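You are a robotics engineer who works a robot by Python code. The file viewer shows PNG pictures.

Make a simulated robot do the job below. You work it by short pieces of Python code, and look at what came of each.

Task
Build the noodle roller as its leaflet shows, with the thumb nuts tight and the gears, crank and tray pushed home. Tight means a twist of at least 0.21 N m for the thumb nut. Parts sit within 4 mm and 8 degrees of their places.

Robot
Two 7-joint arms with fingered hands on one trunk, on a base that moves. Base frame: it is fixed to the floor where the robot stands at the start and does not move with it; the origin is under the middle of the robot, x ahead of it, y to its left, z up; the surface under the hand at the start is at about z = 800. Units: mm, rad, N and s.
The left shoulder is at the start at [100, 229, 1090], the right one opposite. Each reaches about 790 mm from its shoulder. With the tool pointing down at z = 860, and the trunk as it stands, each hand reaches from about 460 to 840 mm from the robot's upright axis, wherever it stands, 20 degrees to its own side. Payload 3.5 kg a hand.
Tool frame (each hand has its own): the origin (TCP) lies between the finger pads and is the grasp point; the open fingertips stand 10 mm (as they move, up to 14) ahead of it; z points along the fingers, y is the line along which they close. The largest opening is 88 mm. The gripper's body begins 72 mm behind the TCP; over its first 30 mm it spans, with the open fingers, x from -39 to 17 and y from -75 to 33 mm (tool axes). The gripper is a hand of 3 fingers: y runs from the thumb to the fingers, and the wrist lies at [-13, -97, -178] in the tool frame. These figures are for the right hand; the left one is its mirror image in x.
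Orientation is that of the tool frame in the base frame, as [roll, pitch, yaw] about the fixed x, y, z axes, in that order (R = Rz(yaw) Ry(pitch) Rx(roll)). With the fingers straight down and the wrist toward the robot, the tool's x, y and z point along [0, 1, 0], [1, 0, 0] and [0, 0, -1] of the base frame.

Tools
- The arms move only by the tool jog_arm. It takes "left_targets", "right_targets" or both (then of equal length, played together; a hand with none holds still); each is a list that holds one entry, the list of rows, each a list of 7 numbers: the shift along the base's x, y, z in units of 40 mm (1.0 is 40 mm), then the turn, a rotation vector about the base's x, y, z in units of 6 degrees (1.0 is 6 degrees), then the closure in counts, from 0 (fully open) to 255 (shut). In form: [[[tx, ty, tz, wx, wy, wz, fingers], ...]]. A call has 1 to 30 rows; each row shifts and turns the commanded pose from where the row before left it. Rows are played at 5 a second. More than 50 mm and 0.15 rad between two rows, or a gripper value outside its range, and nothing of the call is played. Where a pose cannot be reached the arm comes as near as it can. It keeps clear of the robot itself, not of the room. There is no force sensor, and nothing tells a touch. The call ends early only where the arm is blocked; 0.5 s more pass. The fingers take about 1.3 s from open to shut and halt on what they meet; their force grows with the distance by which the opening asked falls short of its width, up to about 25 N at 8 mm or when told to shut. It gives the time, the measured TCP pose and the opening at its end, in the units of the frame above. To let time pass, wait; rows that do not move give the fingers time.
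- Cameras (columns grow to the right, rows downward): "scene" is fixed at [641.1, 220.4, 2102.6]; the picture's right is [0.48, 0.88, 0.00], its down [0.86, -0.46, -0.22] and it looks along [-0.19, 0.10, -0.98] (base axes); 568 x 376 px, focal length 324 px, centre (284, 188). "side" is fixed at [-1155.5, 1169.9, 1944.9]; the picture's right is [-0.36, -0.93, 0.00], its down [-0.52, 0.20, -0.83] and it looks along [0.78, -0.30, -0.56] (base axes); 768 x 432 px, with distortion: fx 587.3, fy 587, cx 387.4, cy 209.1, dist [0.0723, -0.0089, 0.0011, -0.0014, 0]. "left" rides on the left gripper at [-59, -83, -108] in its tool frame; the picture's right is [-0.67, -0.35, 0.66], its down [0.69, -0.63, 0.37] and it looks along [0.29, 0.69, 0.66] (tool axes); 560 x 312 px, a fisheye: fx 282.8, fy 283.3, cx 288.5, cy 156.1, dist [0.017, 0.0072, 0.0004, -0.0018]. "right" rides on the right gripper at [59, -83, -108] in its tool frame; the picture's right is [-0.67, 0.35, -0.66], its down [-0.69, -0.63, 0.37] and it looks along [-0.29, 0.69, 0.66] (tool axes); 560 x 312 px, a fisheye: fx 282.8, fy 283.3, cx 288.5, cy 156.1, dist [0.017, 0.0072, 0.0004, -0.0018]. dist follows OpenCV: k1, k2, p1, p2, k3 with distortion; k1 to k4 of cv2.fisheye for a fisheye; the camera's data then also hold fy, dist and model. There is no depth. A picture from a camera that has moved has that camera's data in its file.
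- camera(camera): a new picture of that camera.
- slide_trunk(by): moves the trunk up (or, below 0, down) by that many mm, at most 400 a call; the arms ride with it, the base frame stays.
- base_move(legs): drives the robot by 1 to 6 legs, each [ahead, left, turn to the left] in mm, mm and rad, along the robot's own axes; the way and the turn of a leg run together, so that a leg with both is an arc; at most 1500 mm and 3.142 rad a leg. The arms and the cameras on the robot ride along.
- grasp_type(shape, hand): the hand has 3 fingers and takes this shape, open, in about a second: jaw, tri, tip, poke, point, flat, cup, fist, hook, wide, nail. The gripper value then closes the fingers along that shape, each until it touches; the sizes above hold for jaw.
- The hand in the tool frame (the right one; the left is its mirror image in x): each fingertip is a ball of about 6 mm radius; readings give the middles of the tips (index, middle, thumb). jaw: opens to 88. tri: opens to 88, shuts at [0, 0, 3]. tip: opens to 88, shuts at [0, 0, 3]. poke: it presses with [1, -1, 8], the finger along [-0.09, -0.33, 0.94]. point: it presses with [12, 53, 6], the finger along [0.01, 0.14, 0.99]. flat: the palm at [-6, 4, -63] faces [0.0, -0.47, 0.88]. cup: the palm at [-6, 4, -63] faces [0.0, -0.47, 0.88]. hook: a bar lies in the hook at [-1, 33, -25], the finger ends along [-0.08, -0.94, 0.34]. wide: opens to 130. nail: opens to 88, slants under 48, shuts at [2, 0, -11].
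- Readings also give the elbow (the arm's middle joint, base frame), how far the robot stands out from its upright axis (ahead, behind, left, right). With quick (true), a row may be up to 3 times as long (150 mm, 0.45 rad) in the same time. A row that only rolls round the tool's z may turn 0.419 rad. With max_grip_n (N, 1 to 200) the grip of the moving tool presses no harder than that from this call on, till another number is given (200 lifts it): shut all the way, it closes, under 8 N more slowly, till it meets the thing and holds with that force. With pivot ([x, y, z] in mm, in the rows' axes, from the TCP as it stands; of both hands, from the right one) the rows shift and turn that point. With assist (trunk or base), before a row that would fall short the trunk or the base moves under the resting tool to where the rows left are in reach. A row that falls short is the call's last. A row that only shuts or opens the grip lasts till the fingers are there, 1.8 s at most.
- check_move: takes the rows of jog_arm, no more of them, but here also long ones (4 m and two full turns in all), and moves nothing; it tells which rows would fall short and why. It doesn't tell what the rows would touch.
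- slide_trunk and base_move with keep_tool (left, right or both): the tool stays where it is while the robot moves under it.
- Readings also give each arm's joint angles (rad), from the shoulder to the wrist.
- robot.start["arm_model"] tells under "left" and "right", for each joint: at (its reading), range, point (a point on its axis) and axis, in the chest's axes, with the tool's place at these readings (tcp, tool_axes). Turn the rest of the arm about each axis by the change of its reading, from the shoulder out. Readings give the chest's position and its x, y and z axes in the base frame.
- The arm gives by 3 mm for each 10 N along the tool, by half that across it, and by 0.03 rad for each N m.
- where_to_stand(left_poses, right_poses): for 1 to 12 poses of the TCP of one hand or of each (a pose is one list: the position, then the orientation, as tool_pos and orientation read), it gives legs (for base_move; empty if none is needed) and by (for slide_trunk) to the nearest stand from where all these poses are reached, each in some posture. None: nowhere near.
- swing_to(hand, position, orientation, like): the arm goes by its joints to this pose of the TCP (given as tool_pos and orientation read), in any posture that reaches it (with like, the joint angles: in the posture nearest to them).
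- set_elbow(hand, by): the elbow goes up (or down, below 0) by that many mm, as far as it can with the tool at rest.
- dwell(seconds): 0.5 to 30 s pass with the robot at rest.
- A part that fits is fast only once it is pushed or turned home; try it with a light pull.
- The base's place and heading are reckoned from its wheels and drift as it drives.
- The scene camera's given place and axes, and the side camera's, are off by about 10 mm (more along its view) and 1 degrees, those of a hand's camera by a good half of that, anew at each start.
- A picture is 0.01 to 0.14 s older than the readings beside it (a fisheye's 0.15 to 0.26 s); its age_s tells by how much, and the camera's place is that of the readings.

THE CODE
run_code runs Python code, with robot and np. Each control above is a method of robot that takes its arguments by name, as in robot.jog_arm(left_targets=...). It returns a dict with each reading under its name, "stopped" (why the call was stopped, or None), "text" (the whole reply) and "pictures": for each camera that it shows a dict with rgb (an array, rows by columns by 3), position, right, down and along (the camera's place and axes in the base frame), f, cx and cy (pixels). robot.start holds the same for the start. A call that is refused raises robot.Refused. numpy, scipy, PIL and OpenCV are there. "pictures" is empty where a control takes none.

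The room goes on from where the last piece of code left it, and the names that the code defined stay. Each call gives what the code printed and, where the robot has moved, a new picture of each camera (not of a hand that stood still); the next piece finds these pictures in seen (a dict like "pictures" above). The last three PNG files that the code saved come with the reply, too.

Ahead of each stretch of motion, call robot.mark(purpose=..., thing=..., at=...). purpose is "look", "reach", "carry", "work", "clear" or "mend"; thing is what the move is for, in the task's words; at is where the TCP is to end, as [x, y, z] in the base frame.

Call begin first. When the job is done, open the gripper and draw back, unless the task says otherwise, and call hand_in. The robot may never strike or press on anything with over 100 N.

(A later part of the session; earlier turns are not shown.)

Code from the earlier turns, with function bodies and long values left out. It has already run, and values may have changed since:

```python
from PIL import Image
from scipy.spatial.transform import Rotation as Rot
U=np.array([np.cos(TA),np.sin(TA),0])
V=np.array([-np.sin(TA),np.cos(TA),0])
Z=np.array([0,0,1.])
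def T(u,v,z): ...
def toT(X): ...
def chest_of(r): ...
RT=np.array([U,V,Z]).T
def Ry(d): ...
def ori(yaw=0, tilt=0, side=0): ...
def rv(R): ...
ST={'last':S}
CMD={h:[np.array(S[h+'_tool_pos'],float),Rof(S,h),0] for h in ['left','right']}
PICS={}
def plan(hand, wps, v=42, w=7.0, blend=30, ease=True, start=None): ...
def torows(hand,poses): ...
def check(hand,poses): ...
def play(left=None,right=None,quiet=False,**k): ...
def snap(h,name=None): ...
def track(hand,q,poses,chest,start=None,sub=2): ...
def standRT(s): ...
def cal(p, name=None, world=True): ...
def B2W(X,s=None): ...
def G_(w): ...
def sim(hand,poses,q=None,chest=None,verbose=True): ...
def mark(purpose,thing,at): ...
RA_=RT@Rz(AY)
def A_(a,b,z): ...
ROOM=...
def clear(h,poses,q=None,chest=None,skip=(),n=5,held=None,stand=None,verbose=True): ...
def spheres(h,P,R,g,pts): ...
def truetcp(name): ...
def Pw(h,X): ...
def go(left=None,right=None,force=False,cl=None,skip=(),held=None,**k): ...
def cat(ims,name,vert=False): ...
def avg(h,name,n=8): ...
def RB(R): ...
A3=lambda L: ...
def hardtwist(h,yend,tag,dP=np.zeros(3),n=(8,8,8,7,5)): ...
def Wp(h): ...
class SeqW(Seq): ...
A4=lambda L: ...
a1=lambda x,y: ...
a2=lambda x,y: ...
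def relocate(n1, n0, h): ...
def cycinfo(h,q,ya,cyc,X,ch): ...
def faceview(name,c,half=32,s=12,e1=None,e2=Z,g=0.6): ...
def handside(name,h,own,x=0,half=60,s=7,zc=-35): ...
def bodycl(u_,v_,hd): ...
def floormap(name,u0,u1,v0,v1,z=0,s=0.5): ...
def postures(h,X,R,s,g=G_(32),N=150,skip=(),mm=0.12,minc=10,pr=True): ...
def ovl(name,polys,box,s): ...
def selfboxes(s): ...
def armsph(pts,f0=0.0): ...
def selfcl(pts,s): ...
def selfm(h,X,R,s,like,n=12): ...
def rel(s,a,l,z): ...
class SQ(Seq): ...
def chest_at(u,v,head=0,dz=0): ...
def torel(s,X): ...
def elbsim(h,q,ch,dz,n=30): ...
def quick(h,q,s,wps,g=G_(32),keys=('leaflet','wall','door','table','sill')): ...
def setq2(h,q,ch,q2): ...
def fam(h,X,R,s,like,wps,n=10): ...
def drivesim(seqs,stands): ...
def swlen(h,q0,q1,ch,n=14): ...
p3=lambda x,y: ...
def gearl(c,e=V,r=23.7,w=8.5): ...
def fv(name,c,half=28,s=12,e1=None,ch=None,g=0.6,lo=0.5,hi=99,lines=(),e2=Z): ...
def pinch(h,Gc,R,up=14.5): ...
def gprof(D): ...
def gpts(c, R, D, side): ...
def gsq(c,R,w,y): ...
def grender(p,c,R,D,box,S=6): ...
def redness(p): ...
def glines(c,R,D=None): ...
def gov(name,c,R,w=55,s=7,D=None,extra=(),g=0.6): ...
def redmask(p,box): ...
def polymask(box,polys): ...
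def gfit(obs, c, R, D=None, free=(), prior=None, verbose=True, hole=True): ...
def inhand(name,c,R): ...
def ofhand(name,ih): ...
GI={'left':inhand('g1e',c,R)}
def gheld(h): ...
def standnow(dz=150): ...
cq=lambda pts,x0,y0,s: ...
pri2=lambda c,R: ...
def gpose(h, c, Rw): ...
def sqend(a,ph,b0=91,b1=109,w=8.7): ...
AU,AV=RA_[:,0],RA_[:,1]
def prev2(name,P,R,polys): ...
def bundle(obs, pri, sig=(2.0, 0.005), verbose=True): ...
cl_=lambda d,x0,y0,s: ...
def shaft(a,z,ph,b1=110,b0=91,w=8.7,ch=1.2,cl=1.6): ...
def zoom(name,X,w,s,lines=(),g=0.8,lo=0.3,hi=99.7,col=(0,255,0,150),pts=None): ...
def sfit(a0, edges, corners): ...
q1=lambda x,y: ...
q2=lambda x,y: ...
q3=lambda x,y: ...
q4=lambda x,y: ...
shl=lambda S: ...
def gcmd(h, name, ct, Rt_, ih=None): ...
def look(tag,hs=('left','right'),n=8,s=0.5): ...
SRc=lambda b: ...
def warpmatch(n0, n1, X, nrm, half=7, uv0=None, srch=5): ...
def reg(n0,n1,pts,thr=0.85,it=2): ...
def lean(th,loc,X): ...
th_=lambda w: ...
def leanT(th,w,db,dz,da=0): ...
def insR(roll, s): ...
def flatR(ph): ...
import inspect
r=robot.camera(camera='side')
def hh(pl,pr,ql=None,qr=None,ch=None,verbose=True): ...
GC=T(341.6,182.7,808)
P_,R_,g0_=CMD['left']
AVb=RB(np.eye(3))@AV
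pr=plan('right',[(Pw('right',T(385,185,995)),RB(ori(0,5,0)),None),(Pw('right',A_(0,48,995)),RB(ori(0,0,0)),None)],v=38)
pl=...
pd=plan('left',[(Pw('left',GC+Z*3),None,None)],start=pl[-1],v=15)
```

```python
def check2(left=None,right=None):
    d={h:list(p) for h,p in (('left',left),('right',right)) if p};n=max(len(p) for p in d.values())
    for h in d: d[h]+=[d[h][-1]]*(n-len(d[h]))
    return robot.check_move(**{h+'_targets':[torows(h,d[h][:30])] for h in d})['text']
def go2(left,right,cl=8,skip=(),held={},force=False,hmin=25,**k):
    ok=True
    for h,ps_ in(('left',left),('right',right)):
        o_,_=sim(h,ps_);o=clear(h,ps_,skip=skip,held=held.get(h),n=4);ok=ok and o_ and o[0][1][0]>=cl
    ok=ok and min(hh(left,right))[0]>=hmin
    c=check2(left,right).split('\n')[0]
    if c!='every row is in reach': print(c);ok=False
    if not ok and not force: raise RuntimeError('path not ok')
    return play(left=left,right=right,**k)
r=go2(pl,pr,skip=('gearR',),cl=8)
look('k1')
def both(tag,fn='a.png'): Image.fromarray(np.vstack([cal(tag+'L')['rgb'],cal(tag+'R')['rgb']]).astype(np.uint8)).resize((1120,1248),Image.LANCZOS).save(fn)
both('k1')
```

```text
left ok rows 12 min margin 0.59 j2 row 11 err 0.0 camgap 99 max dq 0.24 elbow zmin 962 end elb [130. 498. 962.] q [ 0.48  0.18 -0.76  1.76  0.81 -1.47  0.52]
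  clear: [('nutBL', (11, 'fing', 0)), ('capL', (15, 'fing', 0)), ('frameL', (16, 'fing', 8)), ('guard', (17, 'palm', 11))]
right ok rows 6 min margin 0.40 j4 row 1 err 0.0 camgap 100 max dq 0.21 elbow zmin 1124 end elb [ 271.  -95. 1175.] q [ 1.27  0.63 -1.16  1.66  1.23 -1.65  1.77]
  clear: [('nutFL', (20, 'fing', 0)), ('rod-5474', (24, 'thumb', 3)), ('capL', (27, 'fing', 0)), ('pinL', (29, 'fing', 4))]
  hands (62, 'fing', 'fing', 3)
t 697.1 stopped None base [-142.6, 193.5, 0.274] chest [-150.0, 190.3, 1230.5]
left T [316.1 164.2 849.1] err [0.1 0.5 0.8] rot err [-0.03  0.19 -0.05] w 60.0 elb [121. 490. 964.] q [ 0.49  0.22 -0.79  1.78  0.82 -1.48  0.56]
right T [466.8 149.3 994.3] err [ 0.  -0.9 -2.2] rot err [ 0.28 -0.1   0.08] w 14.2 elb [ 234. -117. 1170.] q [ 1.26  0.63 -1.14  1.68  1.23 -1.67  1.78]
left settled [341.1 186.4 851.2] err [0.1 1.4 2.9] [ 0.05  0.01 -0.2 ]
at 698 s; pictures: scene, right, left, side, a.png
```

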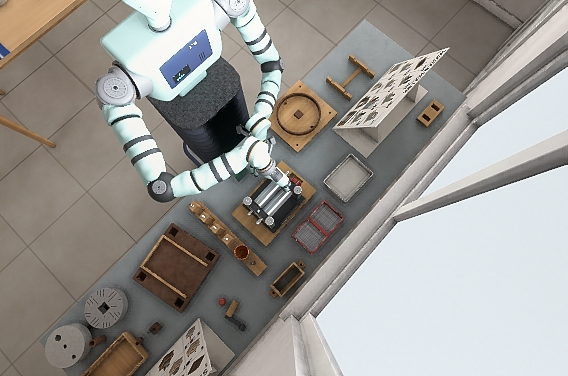

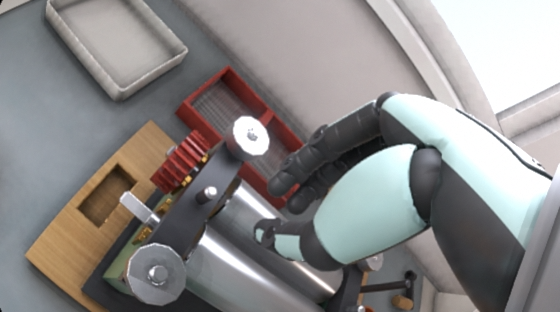

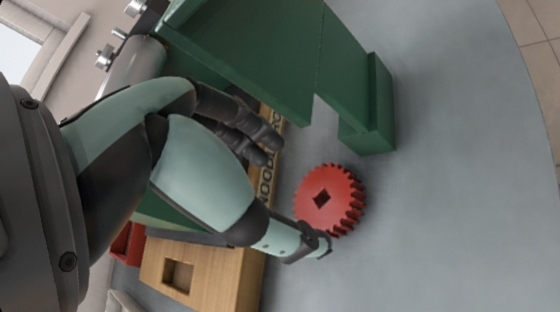

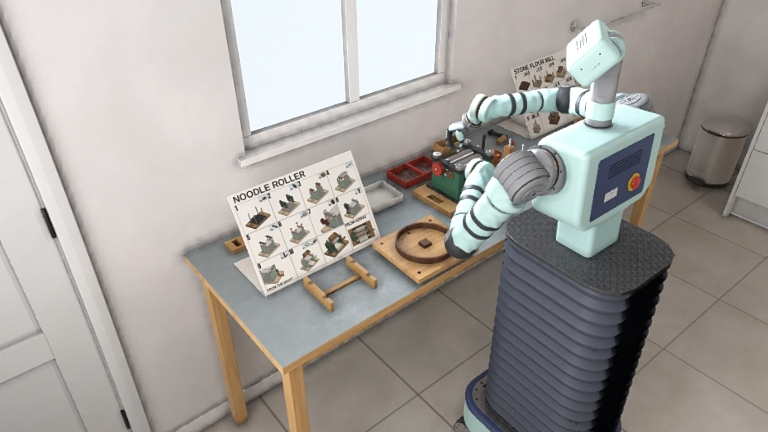

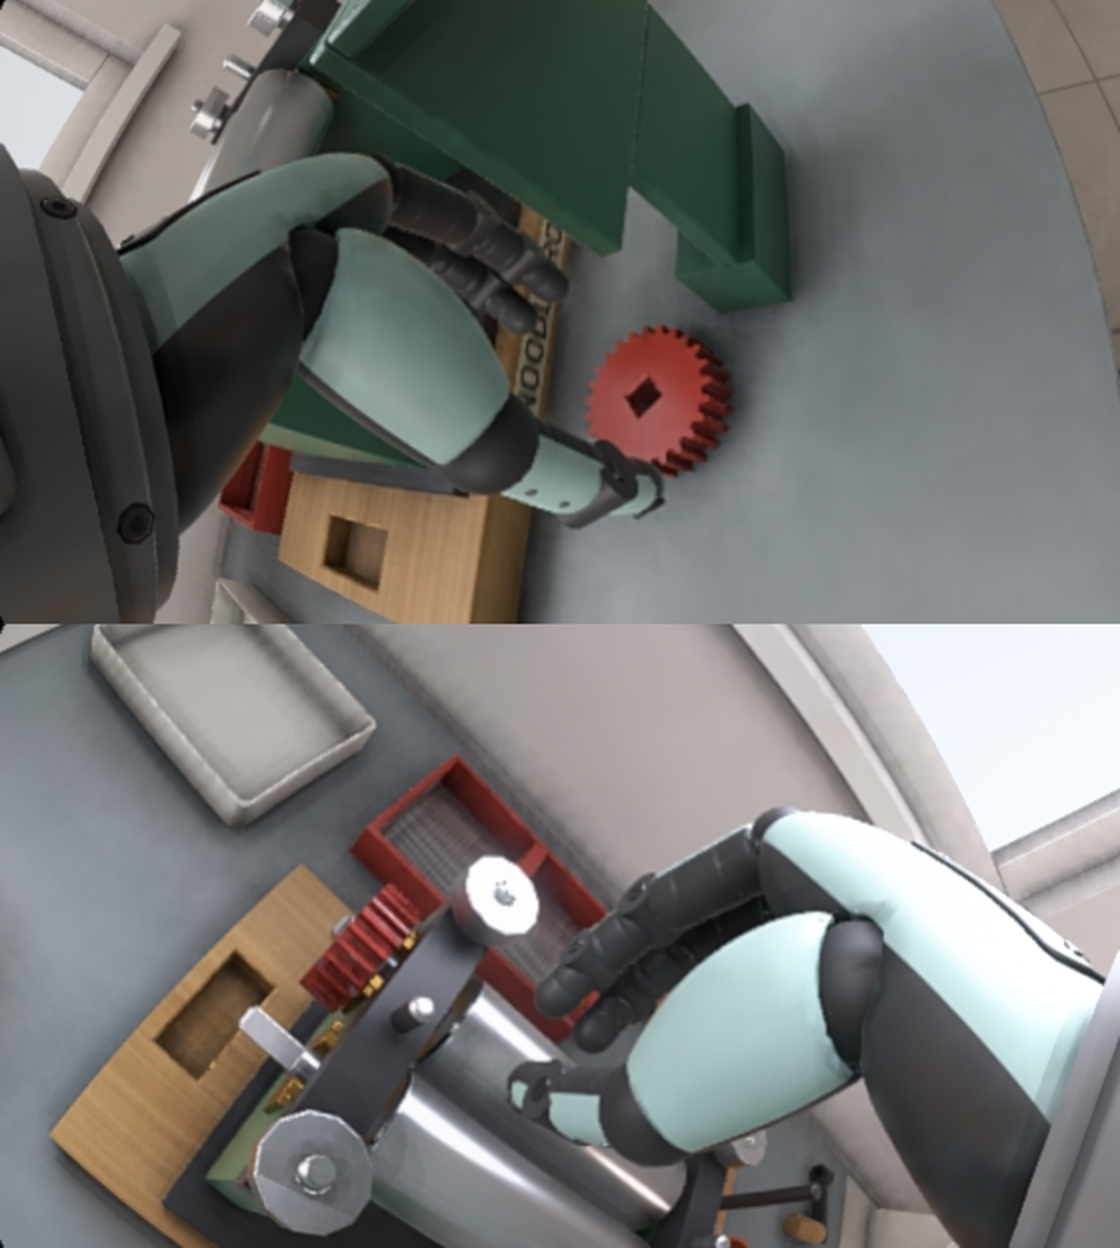

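```python
occ=[[(240,205),(290,215),(322,228),(336,245),(330,262),(280,268),(240,240)]]
def pflat(c,R): return np.r_[(c[2]-808.1)/0.05,(R[:,1]@U)/0.002,(R[:,1]@V)/0.002]
res_=[]
for ph in (38,41.6,45.2,48.8):
    c,R,_=gfit([('k1L',occ)],GC+V*1,flatR(ph),prior=pflat);res_.append((c,R));print(np.degrees(np.arctan2(R[:,0]@V,R[:,0]@U)).round(1))
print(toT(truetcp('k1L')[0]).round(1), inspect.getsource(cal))
cat([gov('k1L',*res_[1],w=50,s=8),zoom('k1L',GC,50,8)],'a.png')
```

```text
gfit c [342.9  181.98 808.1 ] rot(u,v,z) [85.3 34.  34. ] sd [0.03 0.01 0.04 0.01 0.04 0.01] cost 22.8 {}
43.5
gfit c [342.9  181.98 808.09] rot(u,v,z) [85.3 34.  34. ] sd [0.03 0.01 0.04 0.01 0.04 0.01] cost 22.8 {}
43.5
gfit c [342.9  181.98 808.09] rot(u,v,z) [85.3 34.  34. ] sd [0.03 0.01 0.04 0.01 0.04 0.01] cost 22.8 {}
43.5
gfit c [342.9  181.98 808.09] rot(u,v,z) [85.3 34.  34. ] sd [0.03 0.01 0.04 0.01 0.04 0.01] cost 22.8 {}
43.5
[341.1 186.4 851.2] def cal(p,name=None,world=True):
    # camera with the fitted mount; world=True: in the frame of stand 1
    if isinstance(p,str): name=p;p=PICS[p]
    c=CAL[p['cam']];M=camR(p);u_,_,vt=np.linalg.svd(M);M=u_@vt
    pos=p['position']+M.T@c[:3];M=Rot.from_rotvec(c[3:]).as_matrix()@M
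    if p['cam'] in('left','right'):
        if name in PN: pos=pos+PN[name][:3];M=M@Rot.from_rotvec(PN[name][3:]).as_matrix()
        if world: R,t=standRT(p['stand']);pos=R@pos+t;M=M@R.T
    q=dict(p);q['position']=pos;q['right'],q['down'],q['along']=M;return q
at 698 s; pictures: a.png
```

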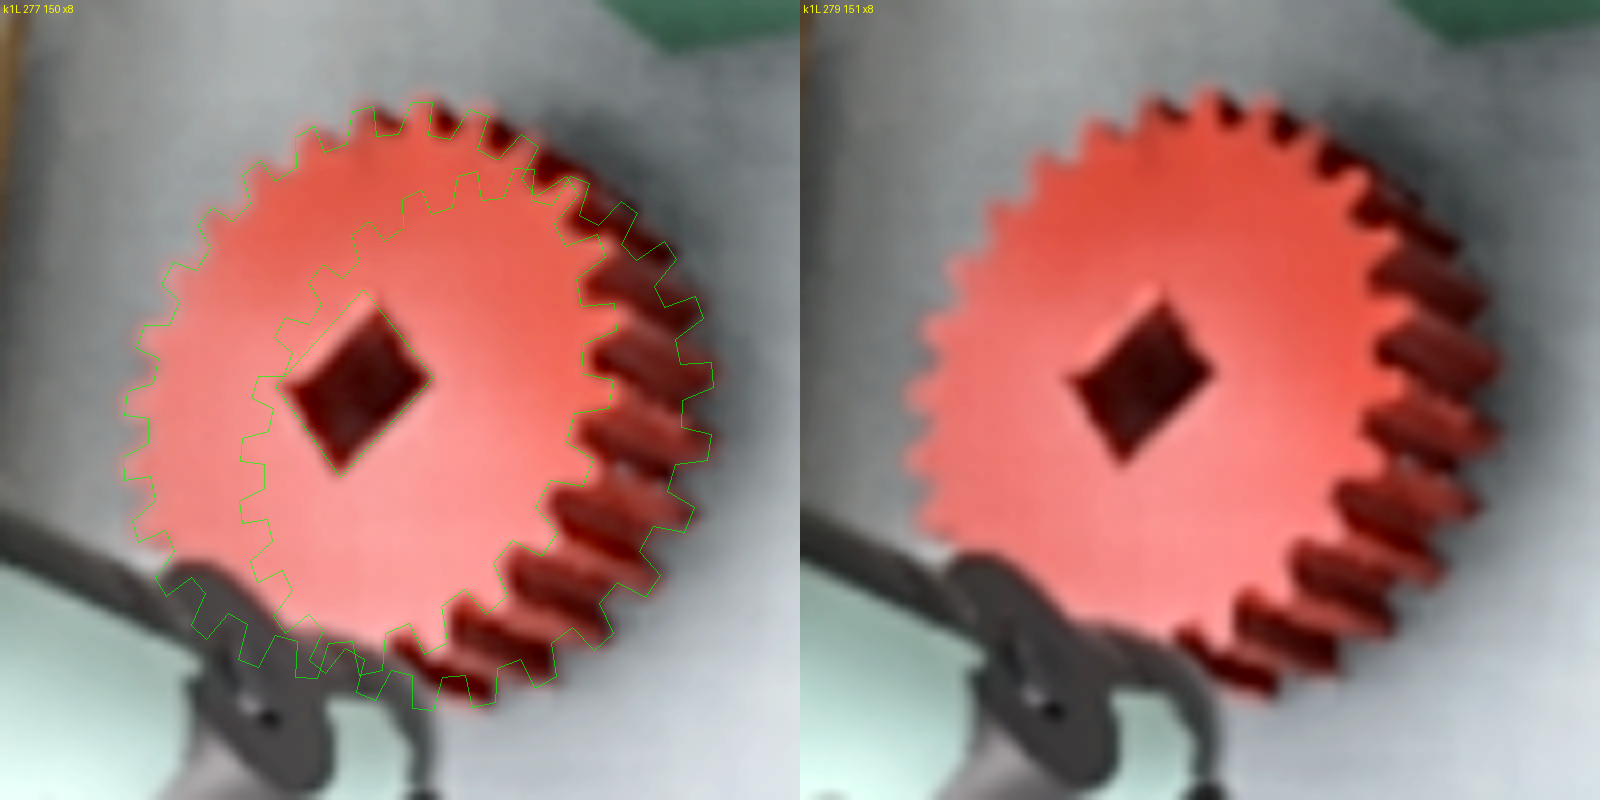

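```python
GC=res_[1][0].copy();GRw=res_[1][1].copy()
def sq(c,ang,w,e1=U,e2=V): 
    a=np.radians(ang);x=e1*np.cos(a)+e2*np.sin(a);y=-e1*np.sin(a)+e2*np.cos(a);return [c+(x*i+y*j)*w/2 for i,j in((1,1),(1,-1),(-1,-1),(-1,1),(1,1))]
ct_=GC+Z*8.1
cat([fv('k1L',ct_,10,35,e1=-V,e2=U,lines=[sq(ct_,a,10.8)],ch=0) for a in (38,43.5)],'a.png')
```

```text
at 698 s; pictures: a.png
```

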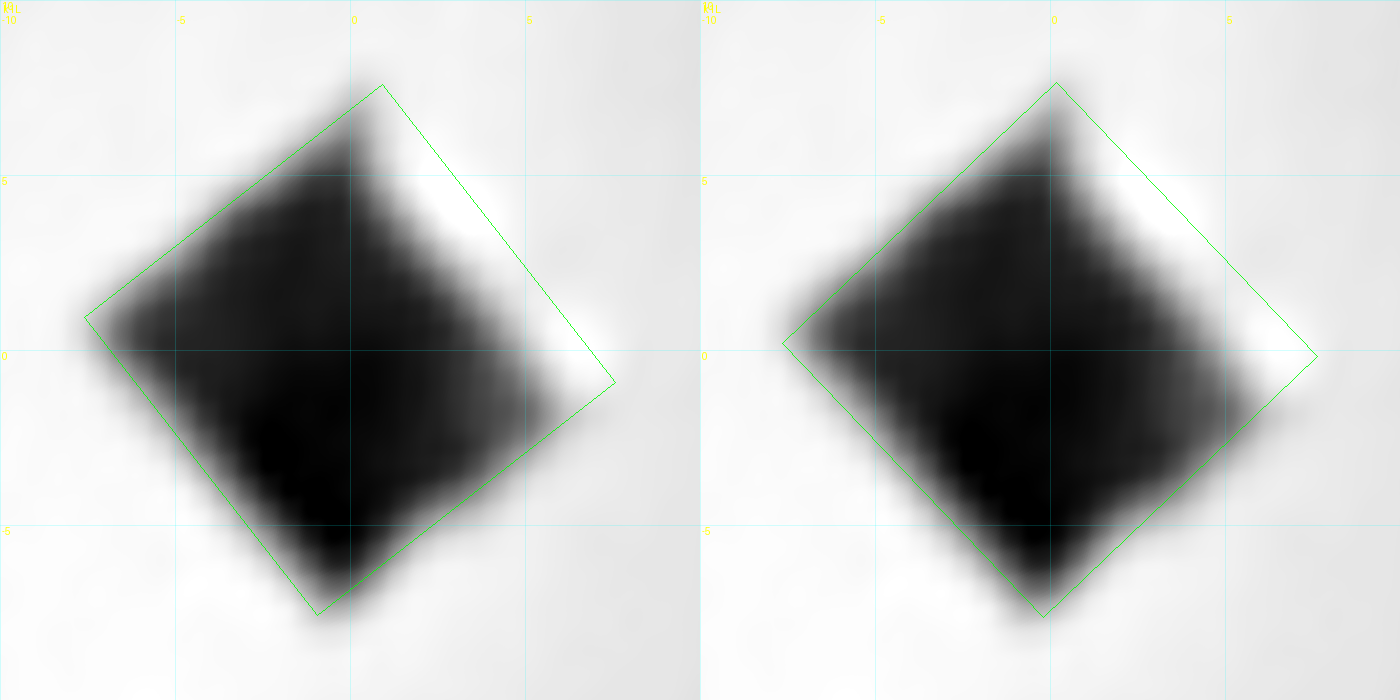

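```python
GRw=flatR(39.9)
def cmd_for(name,Pn,Rn):
    # command pose that brings the true TCP to (Pn,Rn) (world), given the error seen in picture name
    Pt,Rt=truetcp(name);Rs=standRT(ST['stand'])[0];P0_,R0_=PICS[name]['cmd']
    return P0_+Rs.T@(Pn-Pt),Rs.T@(Rn@Rt.T)@Rs@R0_
Rn=ori(-50,0,0);Pn=GC-Rn@np.array([1.5,-0.4,3.3])
Pc,Rc=cmd_for('k1L',Pn,Rn);print(toT(Pn).round(1),toT(B2W(Pc)).round(1))
ps=plan('left',[(Pc+Z*20,Rc,None),(Pc,Rc,None)],v=14,blend=8)
mark('mend','second gear (fallen on the table)',Pc)
r=go(left=ps,skip=('gearD','table'),cl=8,force=True)
look('k2',('left',))
cat([zoom('k2L',GC,70,8,lines=glines(GC,flatR(43.5))[:2])],'a.png')
```

```text
[342.  180.7 811.4] [342.  179.3 808.5]
left ok rows 4 min margin 0.59 j2 row 3 err 0.1 camgap 102 max dq 0.05 elbow zmin 960 end elb [126. 497. 960.] q [ 0.46  0.19 -0.83  1.66  0.7  -1.31  0.52]
  clear: [('wood', (12, 'fing', 3)), ('guard', (13, 'palm', 1)), ('guardf', (17, 'palm', 3)), ('capL', (49, 'palm', 0))]
t 698.9 stopped None base [-142.6, 193.5, 0.274] chest [-150.0, 190.2, 1230.5]
left T [315.8 158.2 810.4] err [-1.   0.3  1.9] rot err [ 0.35 -0.04  0.04] w 60.0 elb [123. 488. 962.] q [ 0.5   0.22 -0.87  1.68  0.71 -1.32  0.58]
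left settled [342.5 180.5 810. ] err [0.6 1.2 1.4] [ 0.23 -0.2  -0.05]
at 699 s; pictures: scene, left, side, a.png
```

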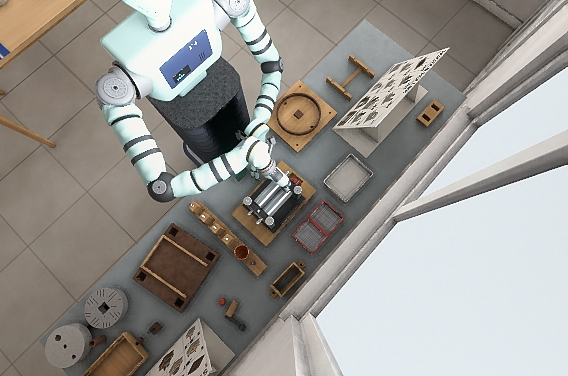

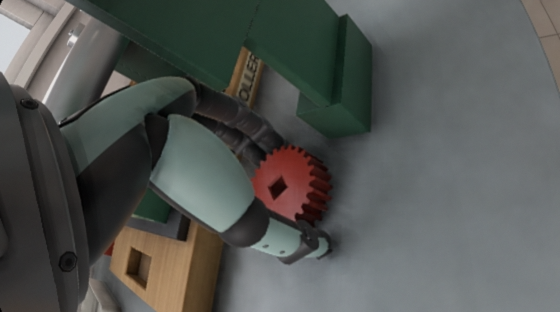

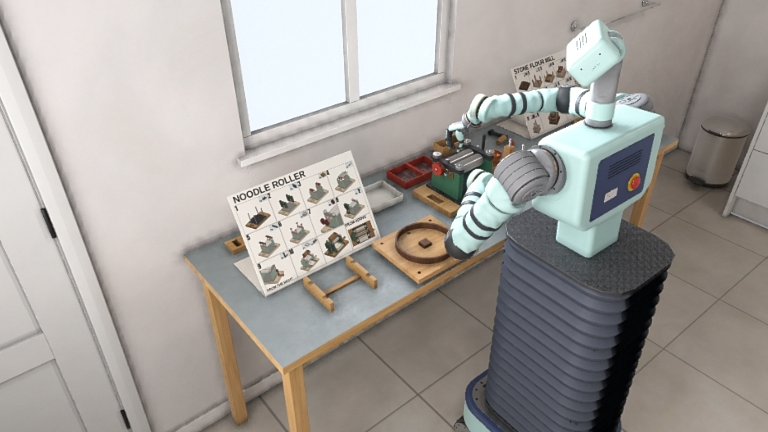

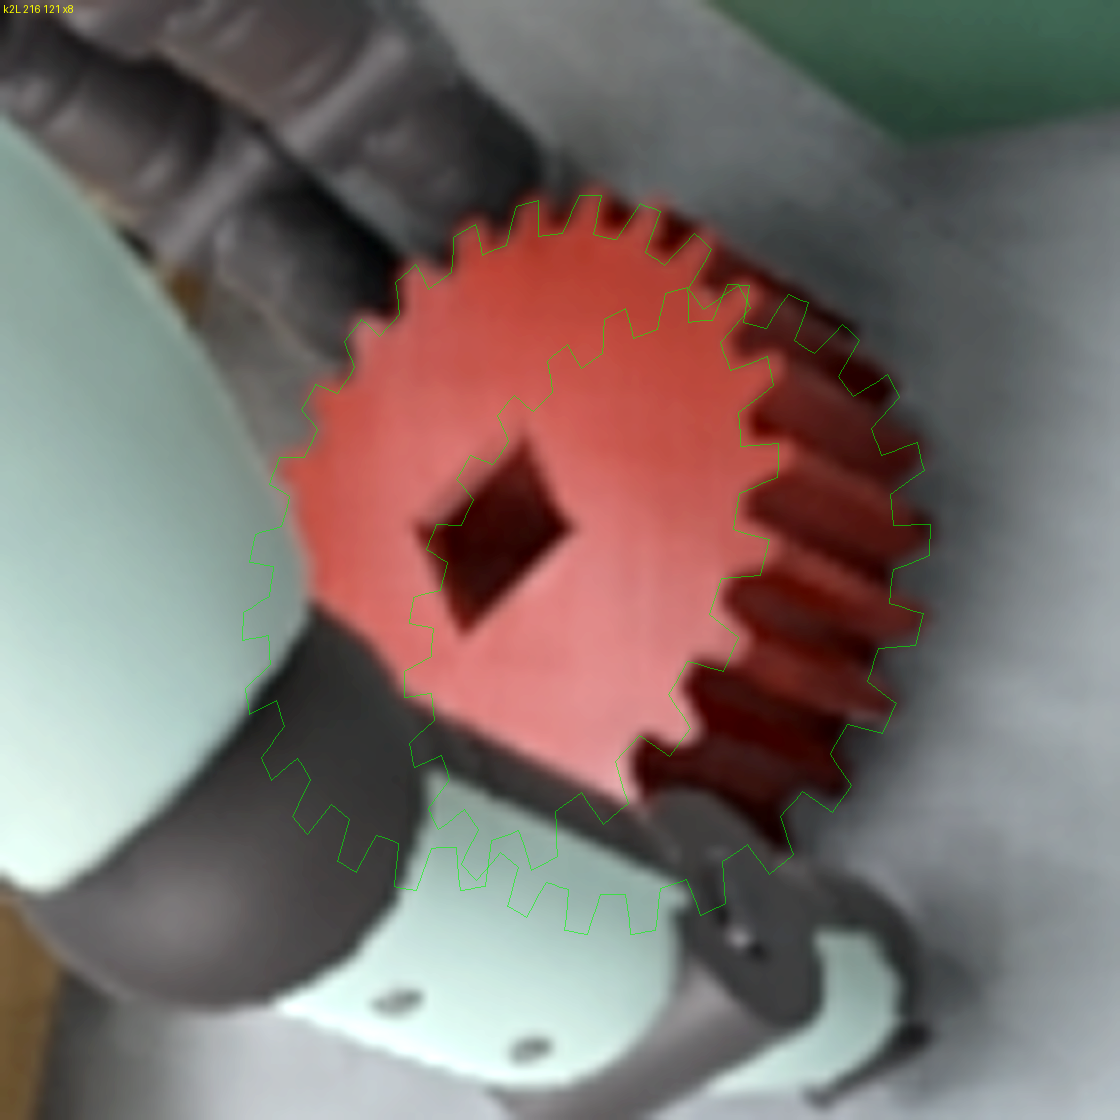

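```python
P_,R_,_=CMD['left']
ps=[(P_+Z*0.7,R_,G_(52)),(P_+Z*1,R_,G_(46)),(P_+Z*1,R_,G_(41)),(P_+Z*1,R_,G_(41))]
r=play(left=ps,max_grip_n=200)
look('k3',('left',));print(ST['last']['left_width'],ST['last']['left_fingertips'])
occ=[[(200,130),(240,150),(254,185),(256,198),(270,208),(300,220),(320,226),(330,250),(300,270),(200,250)]]
cat([zoom('k3L',GC,70,8,lines=glines(GC,flatR(43.5))[:2])],'a.png')
```

```text
t 701.0 stopped None base [-142.6, 193.5, 0.274] chest [-150.0, 190.3, 1230.5]
left T [315.4 158.5 810.5] err [-1.4  0.5  1. ] rot err [ 0.31 -0.08  0.04] w 41.7 elb [119. 490. 965.] q [ 0.49  0.22 -0.87  1.68  0.71 -1.32  0.58]
left settled [342.  180.4 810.4] err [0.1 1.1 0.9] [ 0.26 -0.18 -0.04]
41.6 [[-5.2, 26.0, 3.7], [8.9, 26.9, 3.1], [0.1, -27.6, 1.6]]
at 702 s; pictures: scene, left, side, a.png
```

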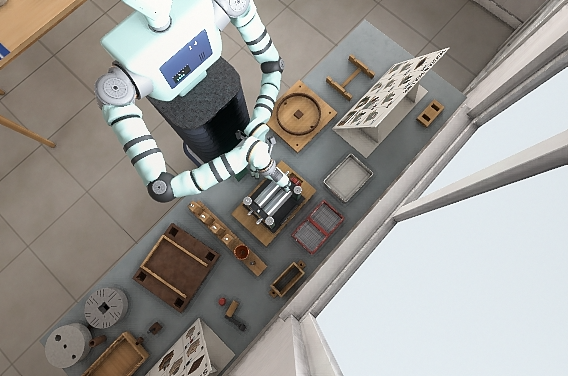

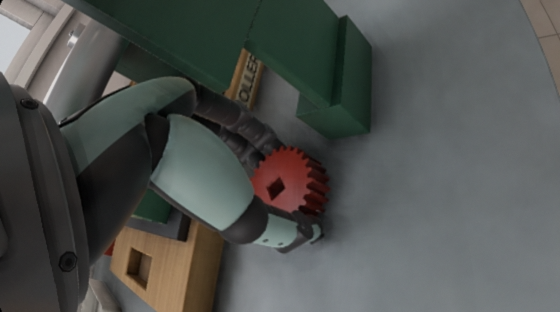

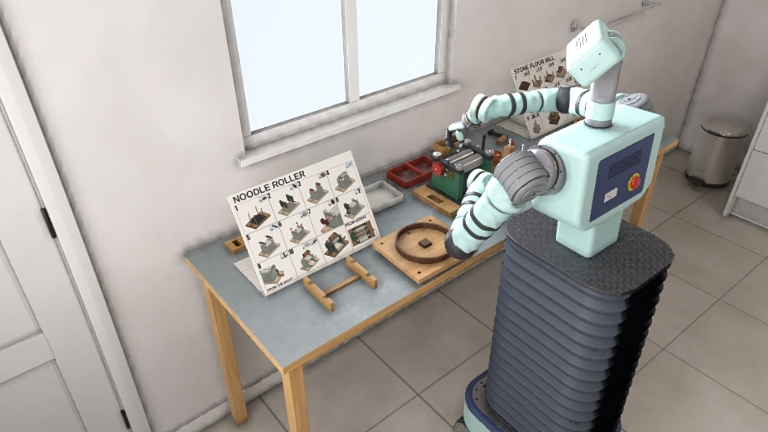

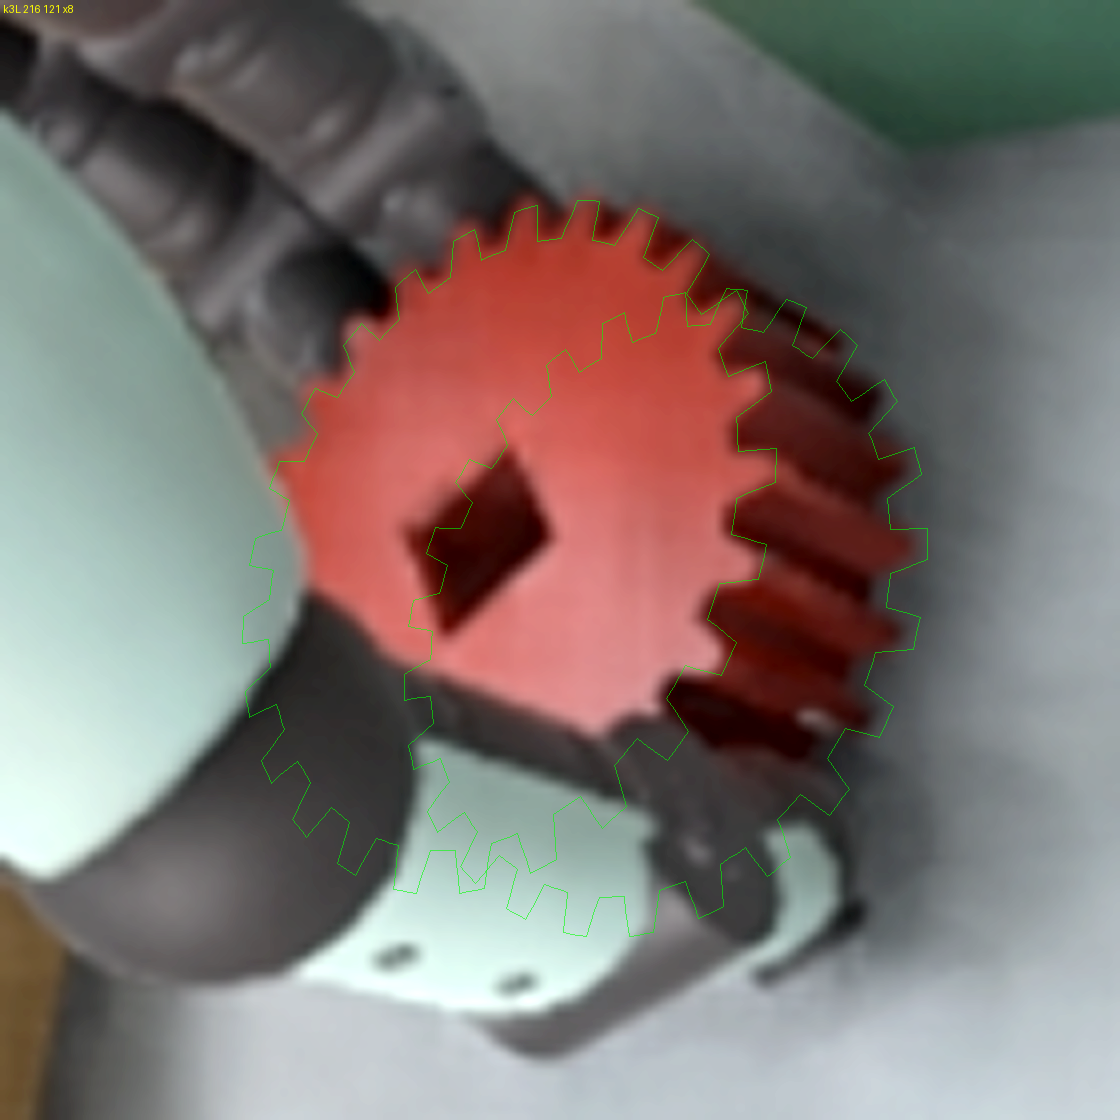

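```python
OCG=[[(200,140),(240,160),(249,179),(254,192),(255,195),(266,204),(280,208),(291,212),(297,210),(304,217),(318,221),(326,232),(320,260),(200,260)]]
best_=[]
for ph in (39,43.5,47):
    c,R,_=gfit([('k3L',OCG)],GC,flatR(ph));best_.append((c,R));print(np.degrees(np.arctan2(R[:,0]@V,R[:,0]@U)).round(1),(RT.T@R[:,1]).round(3))
c,R=best_[1];print(inhand('k3L',c,R))
cat([gov('k3L',c,R,w=50,s=8),fv('k3L',c+Z*8.1,10,40,e1=-V,e2=U,lines=[sq(c+Z*8.1,39.9,10.8)],ch=0)],'a.png')
```

```text
gfit c [345.66 180.88 806.9 ] rot(u,v,z) [86.8 32.3 34.2] sd [0.11 0.28 0.24 0.17 0.09 0.16] cost 87.4 {}
42.3 [-0.011 -0.028  1.   ]
gfit c [345.67 180.88 806.86] rot(u,v,z) [86.6 32.3 33.8] sd [0.08 0.27 0.23 0.16 0.09 0.16] cost 87.5 {}
42.2 [-0.008 -0.023  1.   ]
gfit c [345.32 181.07 807.32] rot(u,v,z) [87.2 32.6 34. ] sd [0.08 0.29 0.26 0.17 0.09 0.16] cost 87.4 {}
42.4 [-0.004 -0.033  0.999]
(array([3.08005085, 1.98888519, 3.56711993]), array([[ 0.99922922, -0.01659018,  0.03557717],
       [-0.03538626,  0.01166261,  0.99930566],
       [-0.01699359, -0.99979435,  0.01106655]]))
at 702 s; pictures: a.png
```

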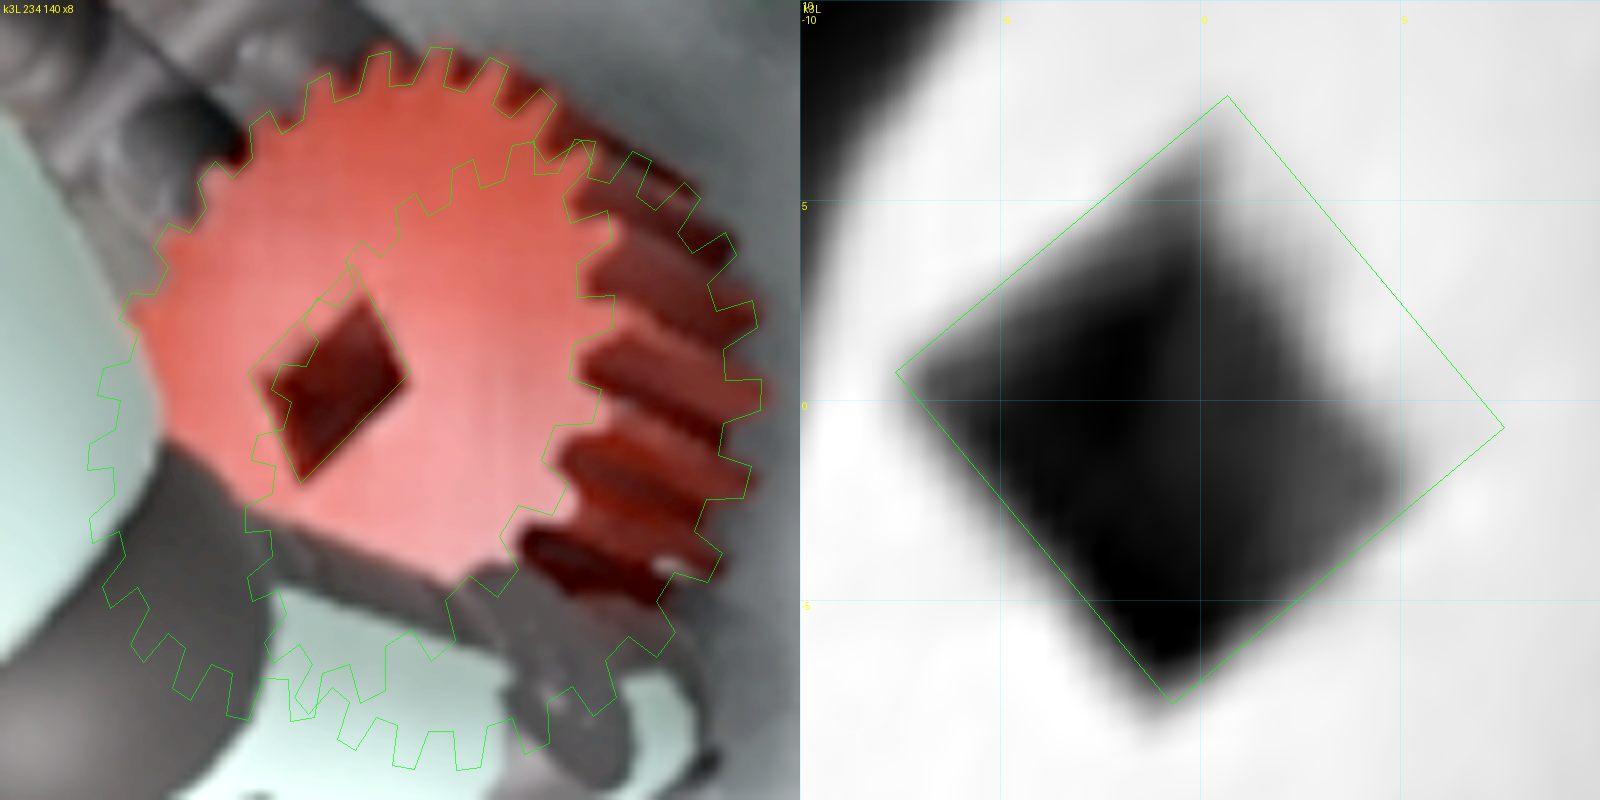

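```python
def pz(c,R): return np.r_[(c[2]-808.1)/0.1,(R[:,1]@U)/0.01,(R[:,1]@V)/0.01]
c,R,_=gfit([('k3L',OCG)],best_[1][0]+Z,flatR(42.3),prior=pz)
GI['left']=inhand('k3L',c,R);print(GI['left'])
# gear tooth frame vs square: square is tooth frame turned by -3.6 deg about the gear's y
def gearR(spin): return RA_@Ry(spin) if False else None
Rt=insR(172.6,0);Rg=Rt@GI['left'][1];print((RA_.T@Rg).round(3))
Rsq=Rg@Ry(-3.6);x=RA_.T@Rsq[:,0];print('square spin about +AV',np.degrees(np.arctan2(-x[2],x[0])))
for via in ([(T(350,200,870),ori(-52,0,0)),(T(385,290,925),ori(-70,30,0))],[(T(350,200,870),ori(-52,0,0)),(T(385,290,930),ori(-80,40,0))]):
    P_,R_,g_0=CMD['left']
    Pt=A_(-23.2,148,923.7)-Rt@GI['left'][0]
    ps=plan('left',[(P_+Z*25,None,None)]+[(Pw('left',a),RB(b),None) for a,b in via]+[(Pw('left',Pt+AV*20-AU*12),RB(Rt),None),(Pw('left',Pt),RB(Rt),None)],v=38,blend=25)
    sim('left',ps);clear('left',ps[1:],skip=('gearD','table'),held=gheld('left'));hh(ps,[tuple(CMD['right'])]);print(check('left',ps))
```

```text
gfit c [344.54 181.53 808.09] rot(u,v,z) [86.  32.8 32.7] sd [0.03 0.02 0.05 0.05 0.05 0.06] cost 94.4 {}
(array([2.64532068, 0.75928028, 2.34556911]), array([[ 0.99954133,  0.00354619,  0.0300759 ],
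       [-0.03009538,  0.00557359,  0.99953149],
       [ 0.0033769 , -0.99997818,  0.00567776]]))
[[-0.995 -0.003  0.099]
 [-0.003  1.    -0.006]
 [-0.099 -0.006 -0.995]]
square spin about +AV 170.72464153532547
left ok rows 32 min margin 0.59 j4 row 4 err 0.1 camgap 102 max dq 0.28 elbow zmin 968 end elb [ 208.  615. 1068.] q [ 0.79  0.69 -0.86  1.35  2.1  -1.03  2.12]
  clear: [('guard', (27, 'held', 0)), ('nutFL', (29, 'fing', 3)), ('wood', (30, 'held', 0)), ('frameL', (31, 'fing', 2)), ('capL', (31, 'fing', 2))]
  hands (76, 'wrist', 'cam', 1)
every row is in reach
left fingertips at the last pose, as now bent (base frame): [[352.0, 384.0, 901.0], [339.0, 380.0, 898.0], [340.0, 382.0, 954.0]]
left ok rows 35 min margin 0.37 j5 row 33 err 0.1 camgap 101 max dq 0.29 elbow zmin 968 end elb [ 240.  626. 1133.] q [ 1.04  0.82 -1.33  1.36  2.49 -0.73  1.84]
  clear: [('guard', (27, 'held', 0)), ('wood', (30, 'held', 0)), ('guardf', (31, 'held', 0)), ('nutFL', (31, 'fing', 4)), ('frameL', (32, 'fing', 3))]
  hands (76, 'wrist', 'cam', 1)
every row is in reach
left fingertips at the last pose, as now bent (base frame): [[352.0, 383.0, 901.0], [339.0, 379.0, 898.0], [340.0, 381.0, 954.0]]
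at 702 s; pictures: scene, side
```

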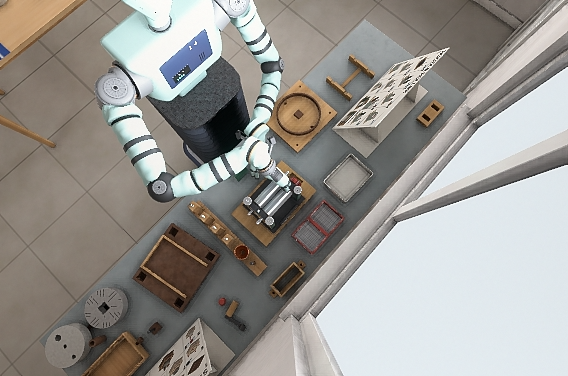

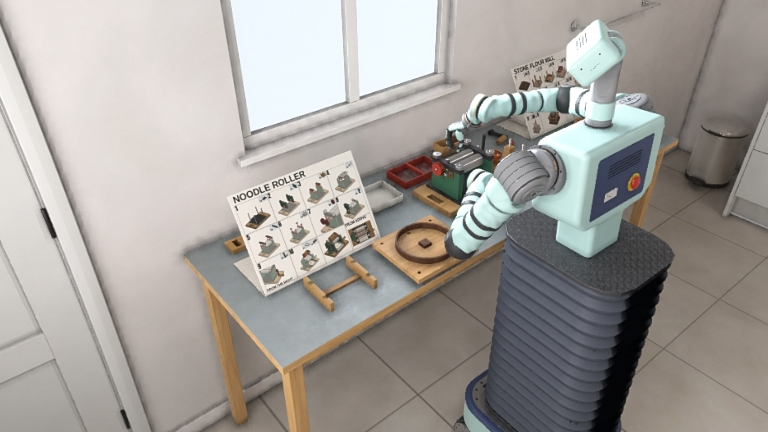

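```python
def slerp(Ra,Rb,f): return Rot.from_rotvec(f*rv(Rb@Ra.T)).as_matrix()@Ra
Rt=insR(172.6+1.9,0);Pt=A_(-23.2,146,923.7)-Rt@GI['left'][0];P_,R_,g_0=CMD['left'];Rw0=Wp('left')[1]
print('total turn',np.degrees(np.linalg.norm(rv(Rt@Rw0.T))), np.degrees(RT.T@rv(Rt@Rw0.T)))
for nm,via in (('direct',[(T(350,215,865),Rw0),(T(385,290,925),slerp(Rw0,Rt,0.3))]),
            ('b',[(T(350,215,865),slerp(Rw0,ori(-30,20,0),0.3)),(T(385,290,925),ori(-30,20,0))]),
            ('c',[(T(350,215,865),slerp(Rw0,ori(-40,30,0),0.3)),(T(385,290,925),ori(-40,30,0))]),
            ('d',[(T(350,215,865),slerp(Rw0,ori(-10,20,-30),0.2)),(T(385,290,925),ori(-10,20,-30))]),
            ('e',[(T(350,215,865),slerp(Rw0,ori(-10,0,-30),0.2)),(T(385,290,925),ori(-10,0,-30))])):
    ps=plan('left',[(P_+Z*22,None,None)]+[(Pw('left',a),RB(b),None) for a,b in via]+[(Pw('left',Pt+AV*16-AU*10),RB(slerp(via[-1][1],Rt,0.93)),None),(Pw('left',Pt),RB(Rt),None)],v=38,blend=25)
    print(nm);sim('left',ps);clear('left',ps[1:],skip=('gearD','table'),held=gheld('left'));hh(ps,[tuple(CMD['right'])])
```

```text
total turn 148.60916263730118 [-43.00762817 100.36663767 100.80458909]
direct
left ok rows 25 min margin 0.63 j2 row 0 err 0.1 camgap 102 max dq 0.10 elbow zmin 968 end elb [ 175.  548. 1000.] q [ 0.6   0.36 -0.3   1.32  1.79 -1.56  2.33]
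  clear: [('nutFL', (21, 'knuck', 3)), ('frameL', (23, 'fing', 3)), ('capL', (24, 'knuck', 2)), ('wood', (26, 'fing', 0)), ('rod-5474', (32, 'fing', 2))]
  hands (49, 'cam', 'cam', 11)
b
left NOT OK rows 27 min margin 0.39 j4 row 5 err 0.1 camgap 102 max dq 0.14 elbow zmin 958 end elb [163. 486. 981.] q [ 0.57  0.11  0.04  1.32  1.62 -1.89  2.37]
  clear: [('wood', (26, 'fing', 0)), ('frameL', (31, 'fing', 1)), ('guard', (32, 'palm', 0)), ('nutFL', (33, 'fing', 2)), ('capL', (35, 'fing', 2))]
  hands (44, 'cam', 'cam', 14)
c
left ok rows 28 min margin 0.42 j4 row 5 err 0.1 camgap 102 max dq 0.15 elbow zmin 966 end elb [171. 531. 992.] q [ 0.58  0.28 -0.2   1.32  1.74 -1.66  2.35]
  clear: [('wood', (27, 'held', 0)), ('guard', (33, 'palm', 0)), ('frameL', (34, 'fing', 1)), ('nutFL', (35, 'fing', 2)), ('gearR', (36, 'held', 26))]
  hands (63, 'cam', 'cam', 15)
d
left NOT OK rows 26 min margin 0.40 j4 row 8 err 0.0 camgap 102 max dq 0.12 elbow zmin 934 end elb [162. 466. 979.] q [ 0.58  0.03  0.15  1.32  1.56 -1.98  2.37]
  clear: [('wood', (25, 'fing', 0)), ('frameL', (29, 'fing', 2)), ('guard', (33, 'held', 0)), ('capL', (33, 'fing', 3)), ('guardf', (35, 'held', 0))]
  hands (63, 'cam', 'cam', 15)
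e
left NOT OK rows 24 min margin 0.50 j4 row 7 err 0.1 camgap 102 max dq 0.11 elbow zmin 959 end elb [167. 516. 987.] q [ 0.57  0.22 -0.11  1.32  1.69 -1.74  2.36]
  clear: [('wood', (25, 'fing', 0)), ('frameL', (26, 'fing', 2)), ('nutFL', (28, 'knuck', 2)), ('capL', (30, 'fing', 3)), ('guard', (33, 'held', 0))]
  hands (60, 'cam', 'cam', 12)
at 702 s; pictures: none, as the robot has not moved
```

```python
via=[(T(350,218,865),Rw0),(T(385,298,925),slerp(Rw0,Rt,0.3))]
ps=plan('left',[(P_+Z*22,None,None)]+[(Pw('left',a),RB(b),None) for a,b in via]+[(Pw('left',Pt+AV*16-AU*10),RB(slerp(via[-1][1],Rt,0.93)),None),(Pw('left',Pt),RB(Rt),None)],v=34,blend=25)
ps=[(P_+Z*6,R_,g_0)]+ps
mark('carry','second gear',ps[-1][0])
r=go(left=ps,skip=('gearD','table'),held=gheld('left'),cl=10)
ROOM.pop('gearD')
look('k4');both('k4');print(ST['last']['left_width'])
```

```text
left ok rows 26 min margin 0.63 j2 row 0 err 0.1 camgap 102 max dq 0.09 elbow zmin 966 end elb [ 176.  551. 1001.] q [ 0.6   0.37 -0.31  1.32  1.8  -1.54  2.33]
  clear: [('guard', (13, 'palm', 0)), ('guardf', (14, 'held', 0)), ('wood', (17, 'fing', 0)), ('nutFL', (24, 'knuck', 5))]
t 707.2 stopped None base [-142.6, 193.5, 0.274] chest [-150.3, 190.9, 1230.7]
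left T [447.8 251.6 927.6] err [-0.5  0.4  2.6] rot err [ 0.18 -0.    0.15] w 41.6 elb [ 166.  543. 1007.] q [ 0.61  0.39 -0.35  1.35  1.81 -1.52  2.34]
left settled [470.1 276.6 926.4] err [-0.2 -0.4  1.4] [0.25 0.   0.05]
41.6
at 708 s; pictures: scene, left, side, a.png
```

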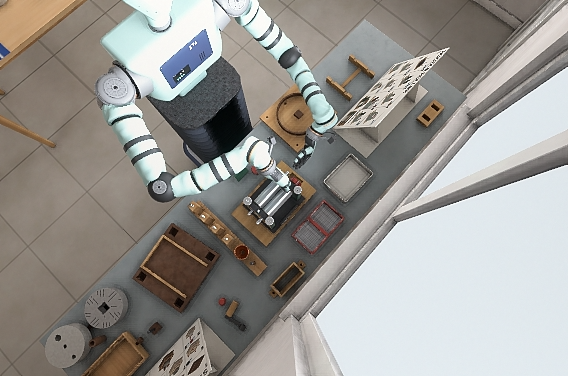

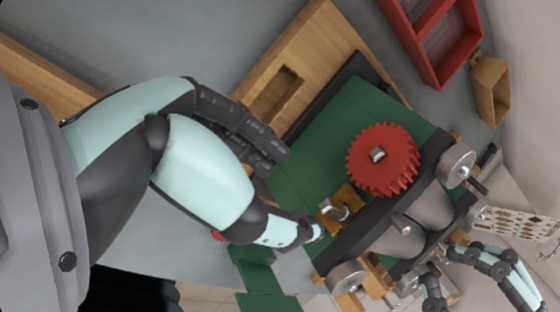

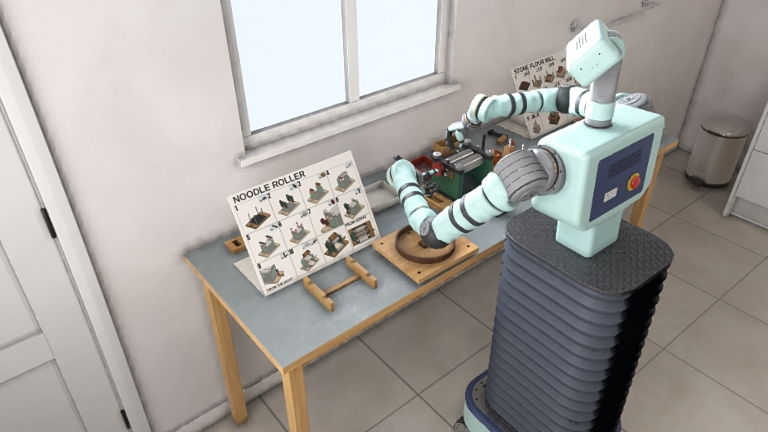

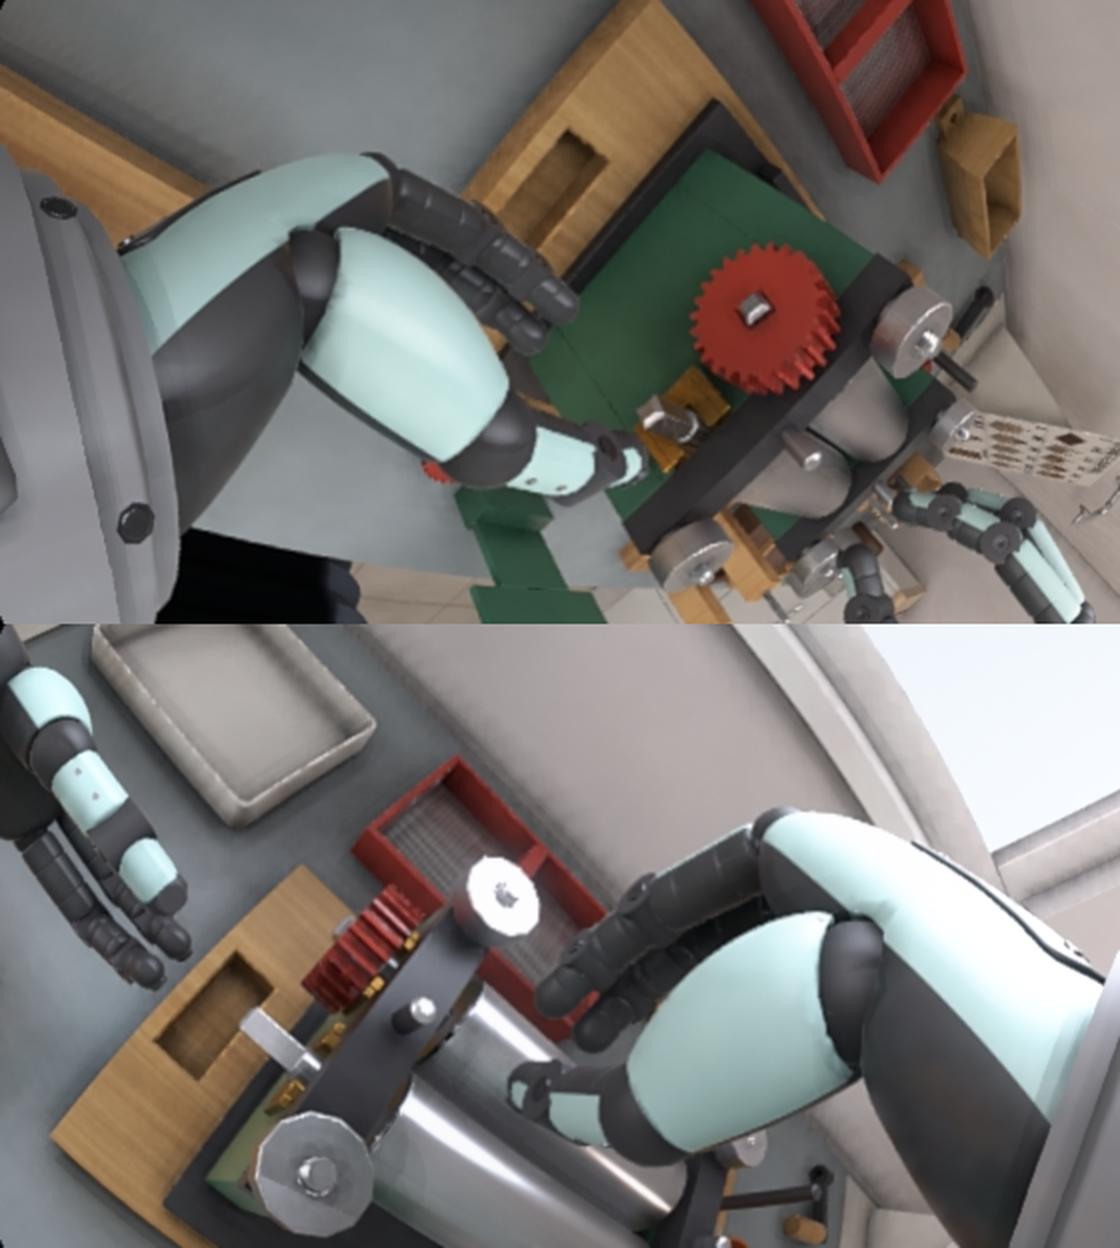

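```python
c_old=ofhand('k3L',GI['left'])
sc=robot.camera(camera='scene')['pictures']['scene'];ims=[robot.camera(camera='scene')['pictures']['scene']['rgb'].astype(float) for _ in range(6)]
im=Image.fromarray(np.mean(ims,0).astype(np.uint8)[130:230,210:310]).resize((800,800),Image.BICUBIC)
cat([zoom('k4L',c_old[0],40,10,lines=glines(*c_old)[:2]),im],'a.png')
```

```text
at 708 s; pictures: a.png
```

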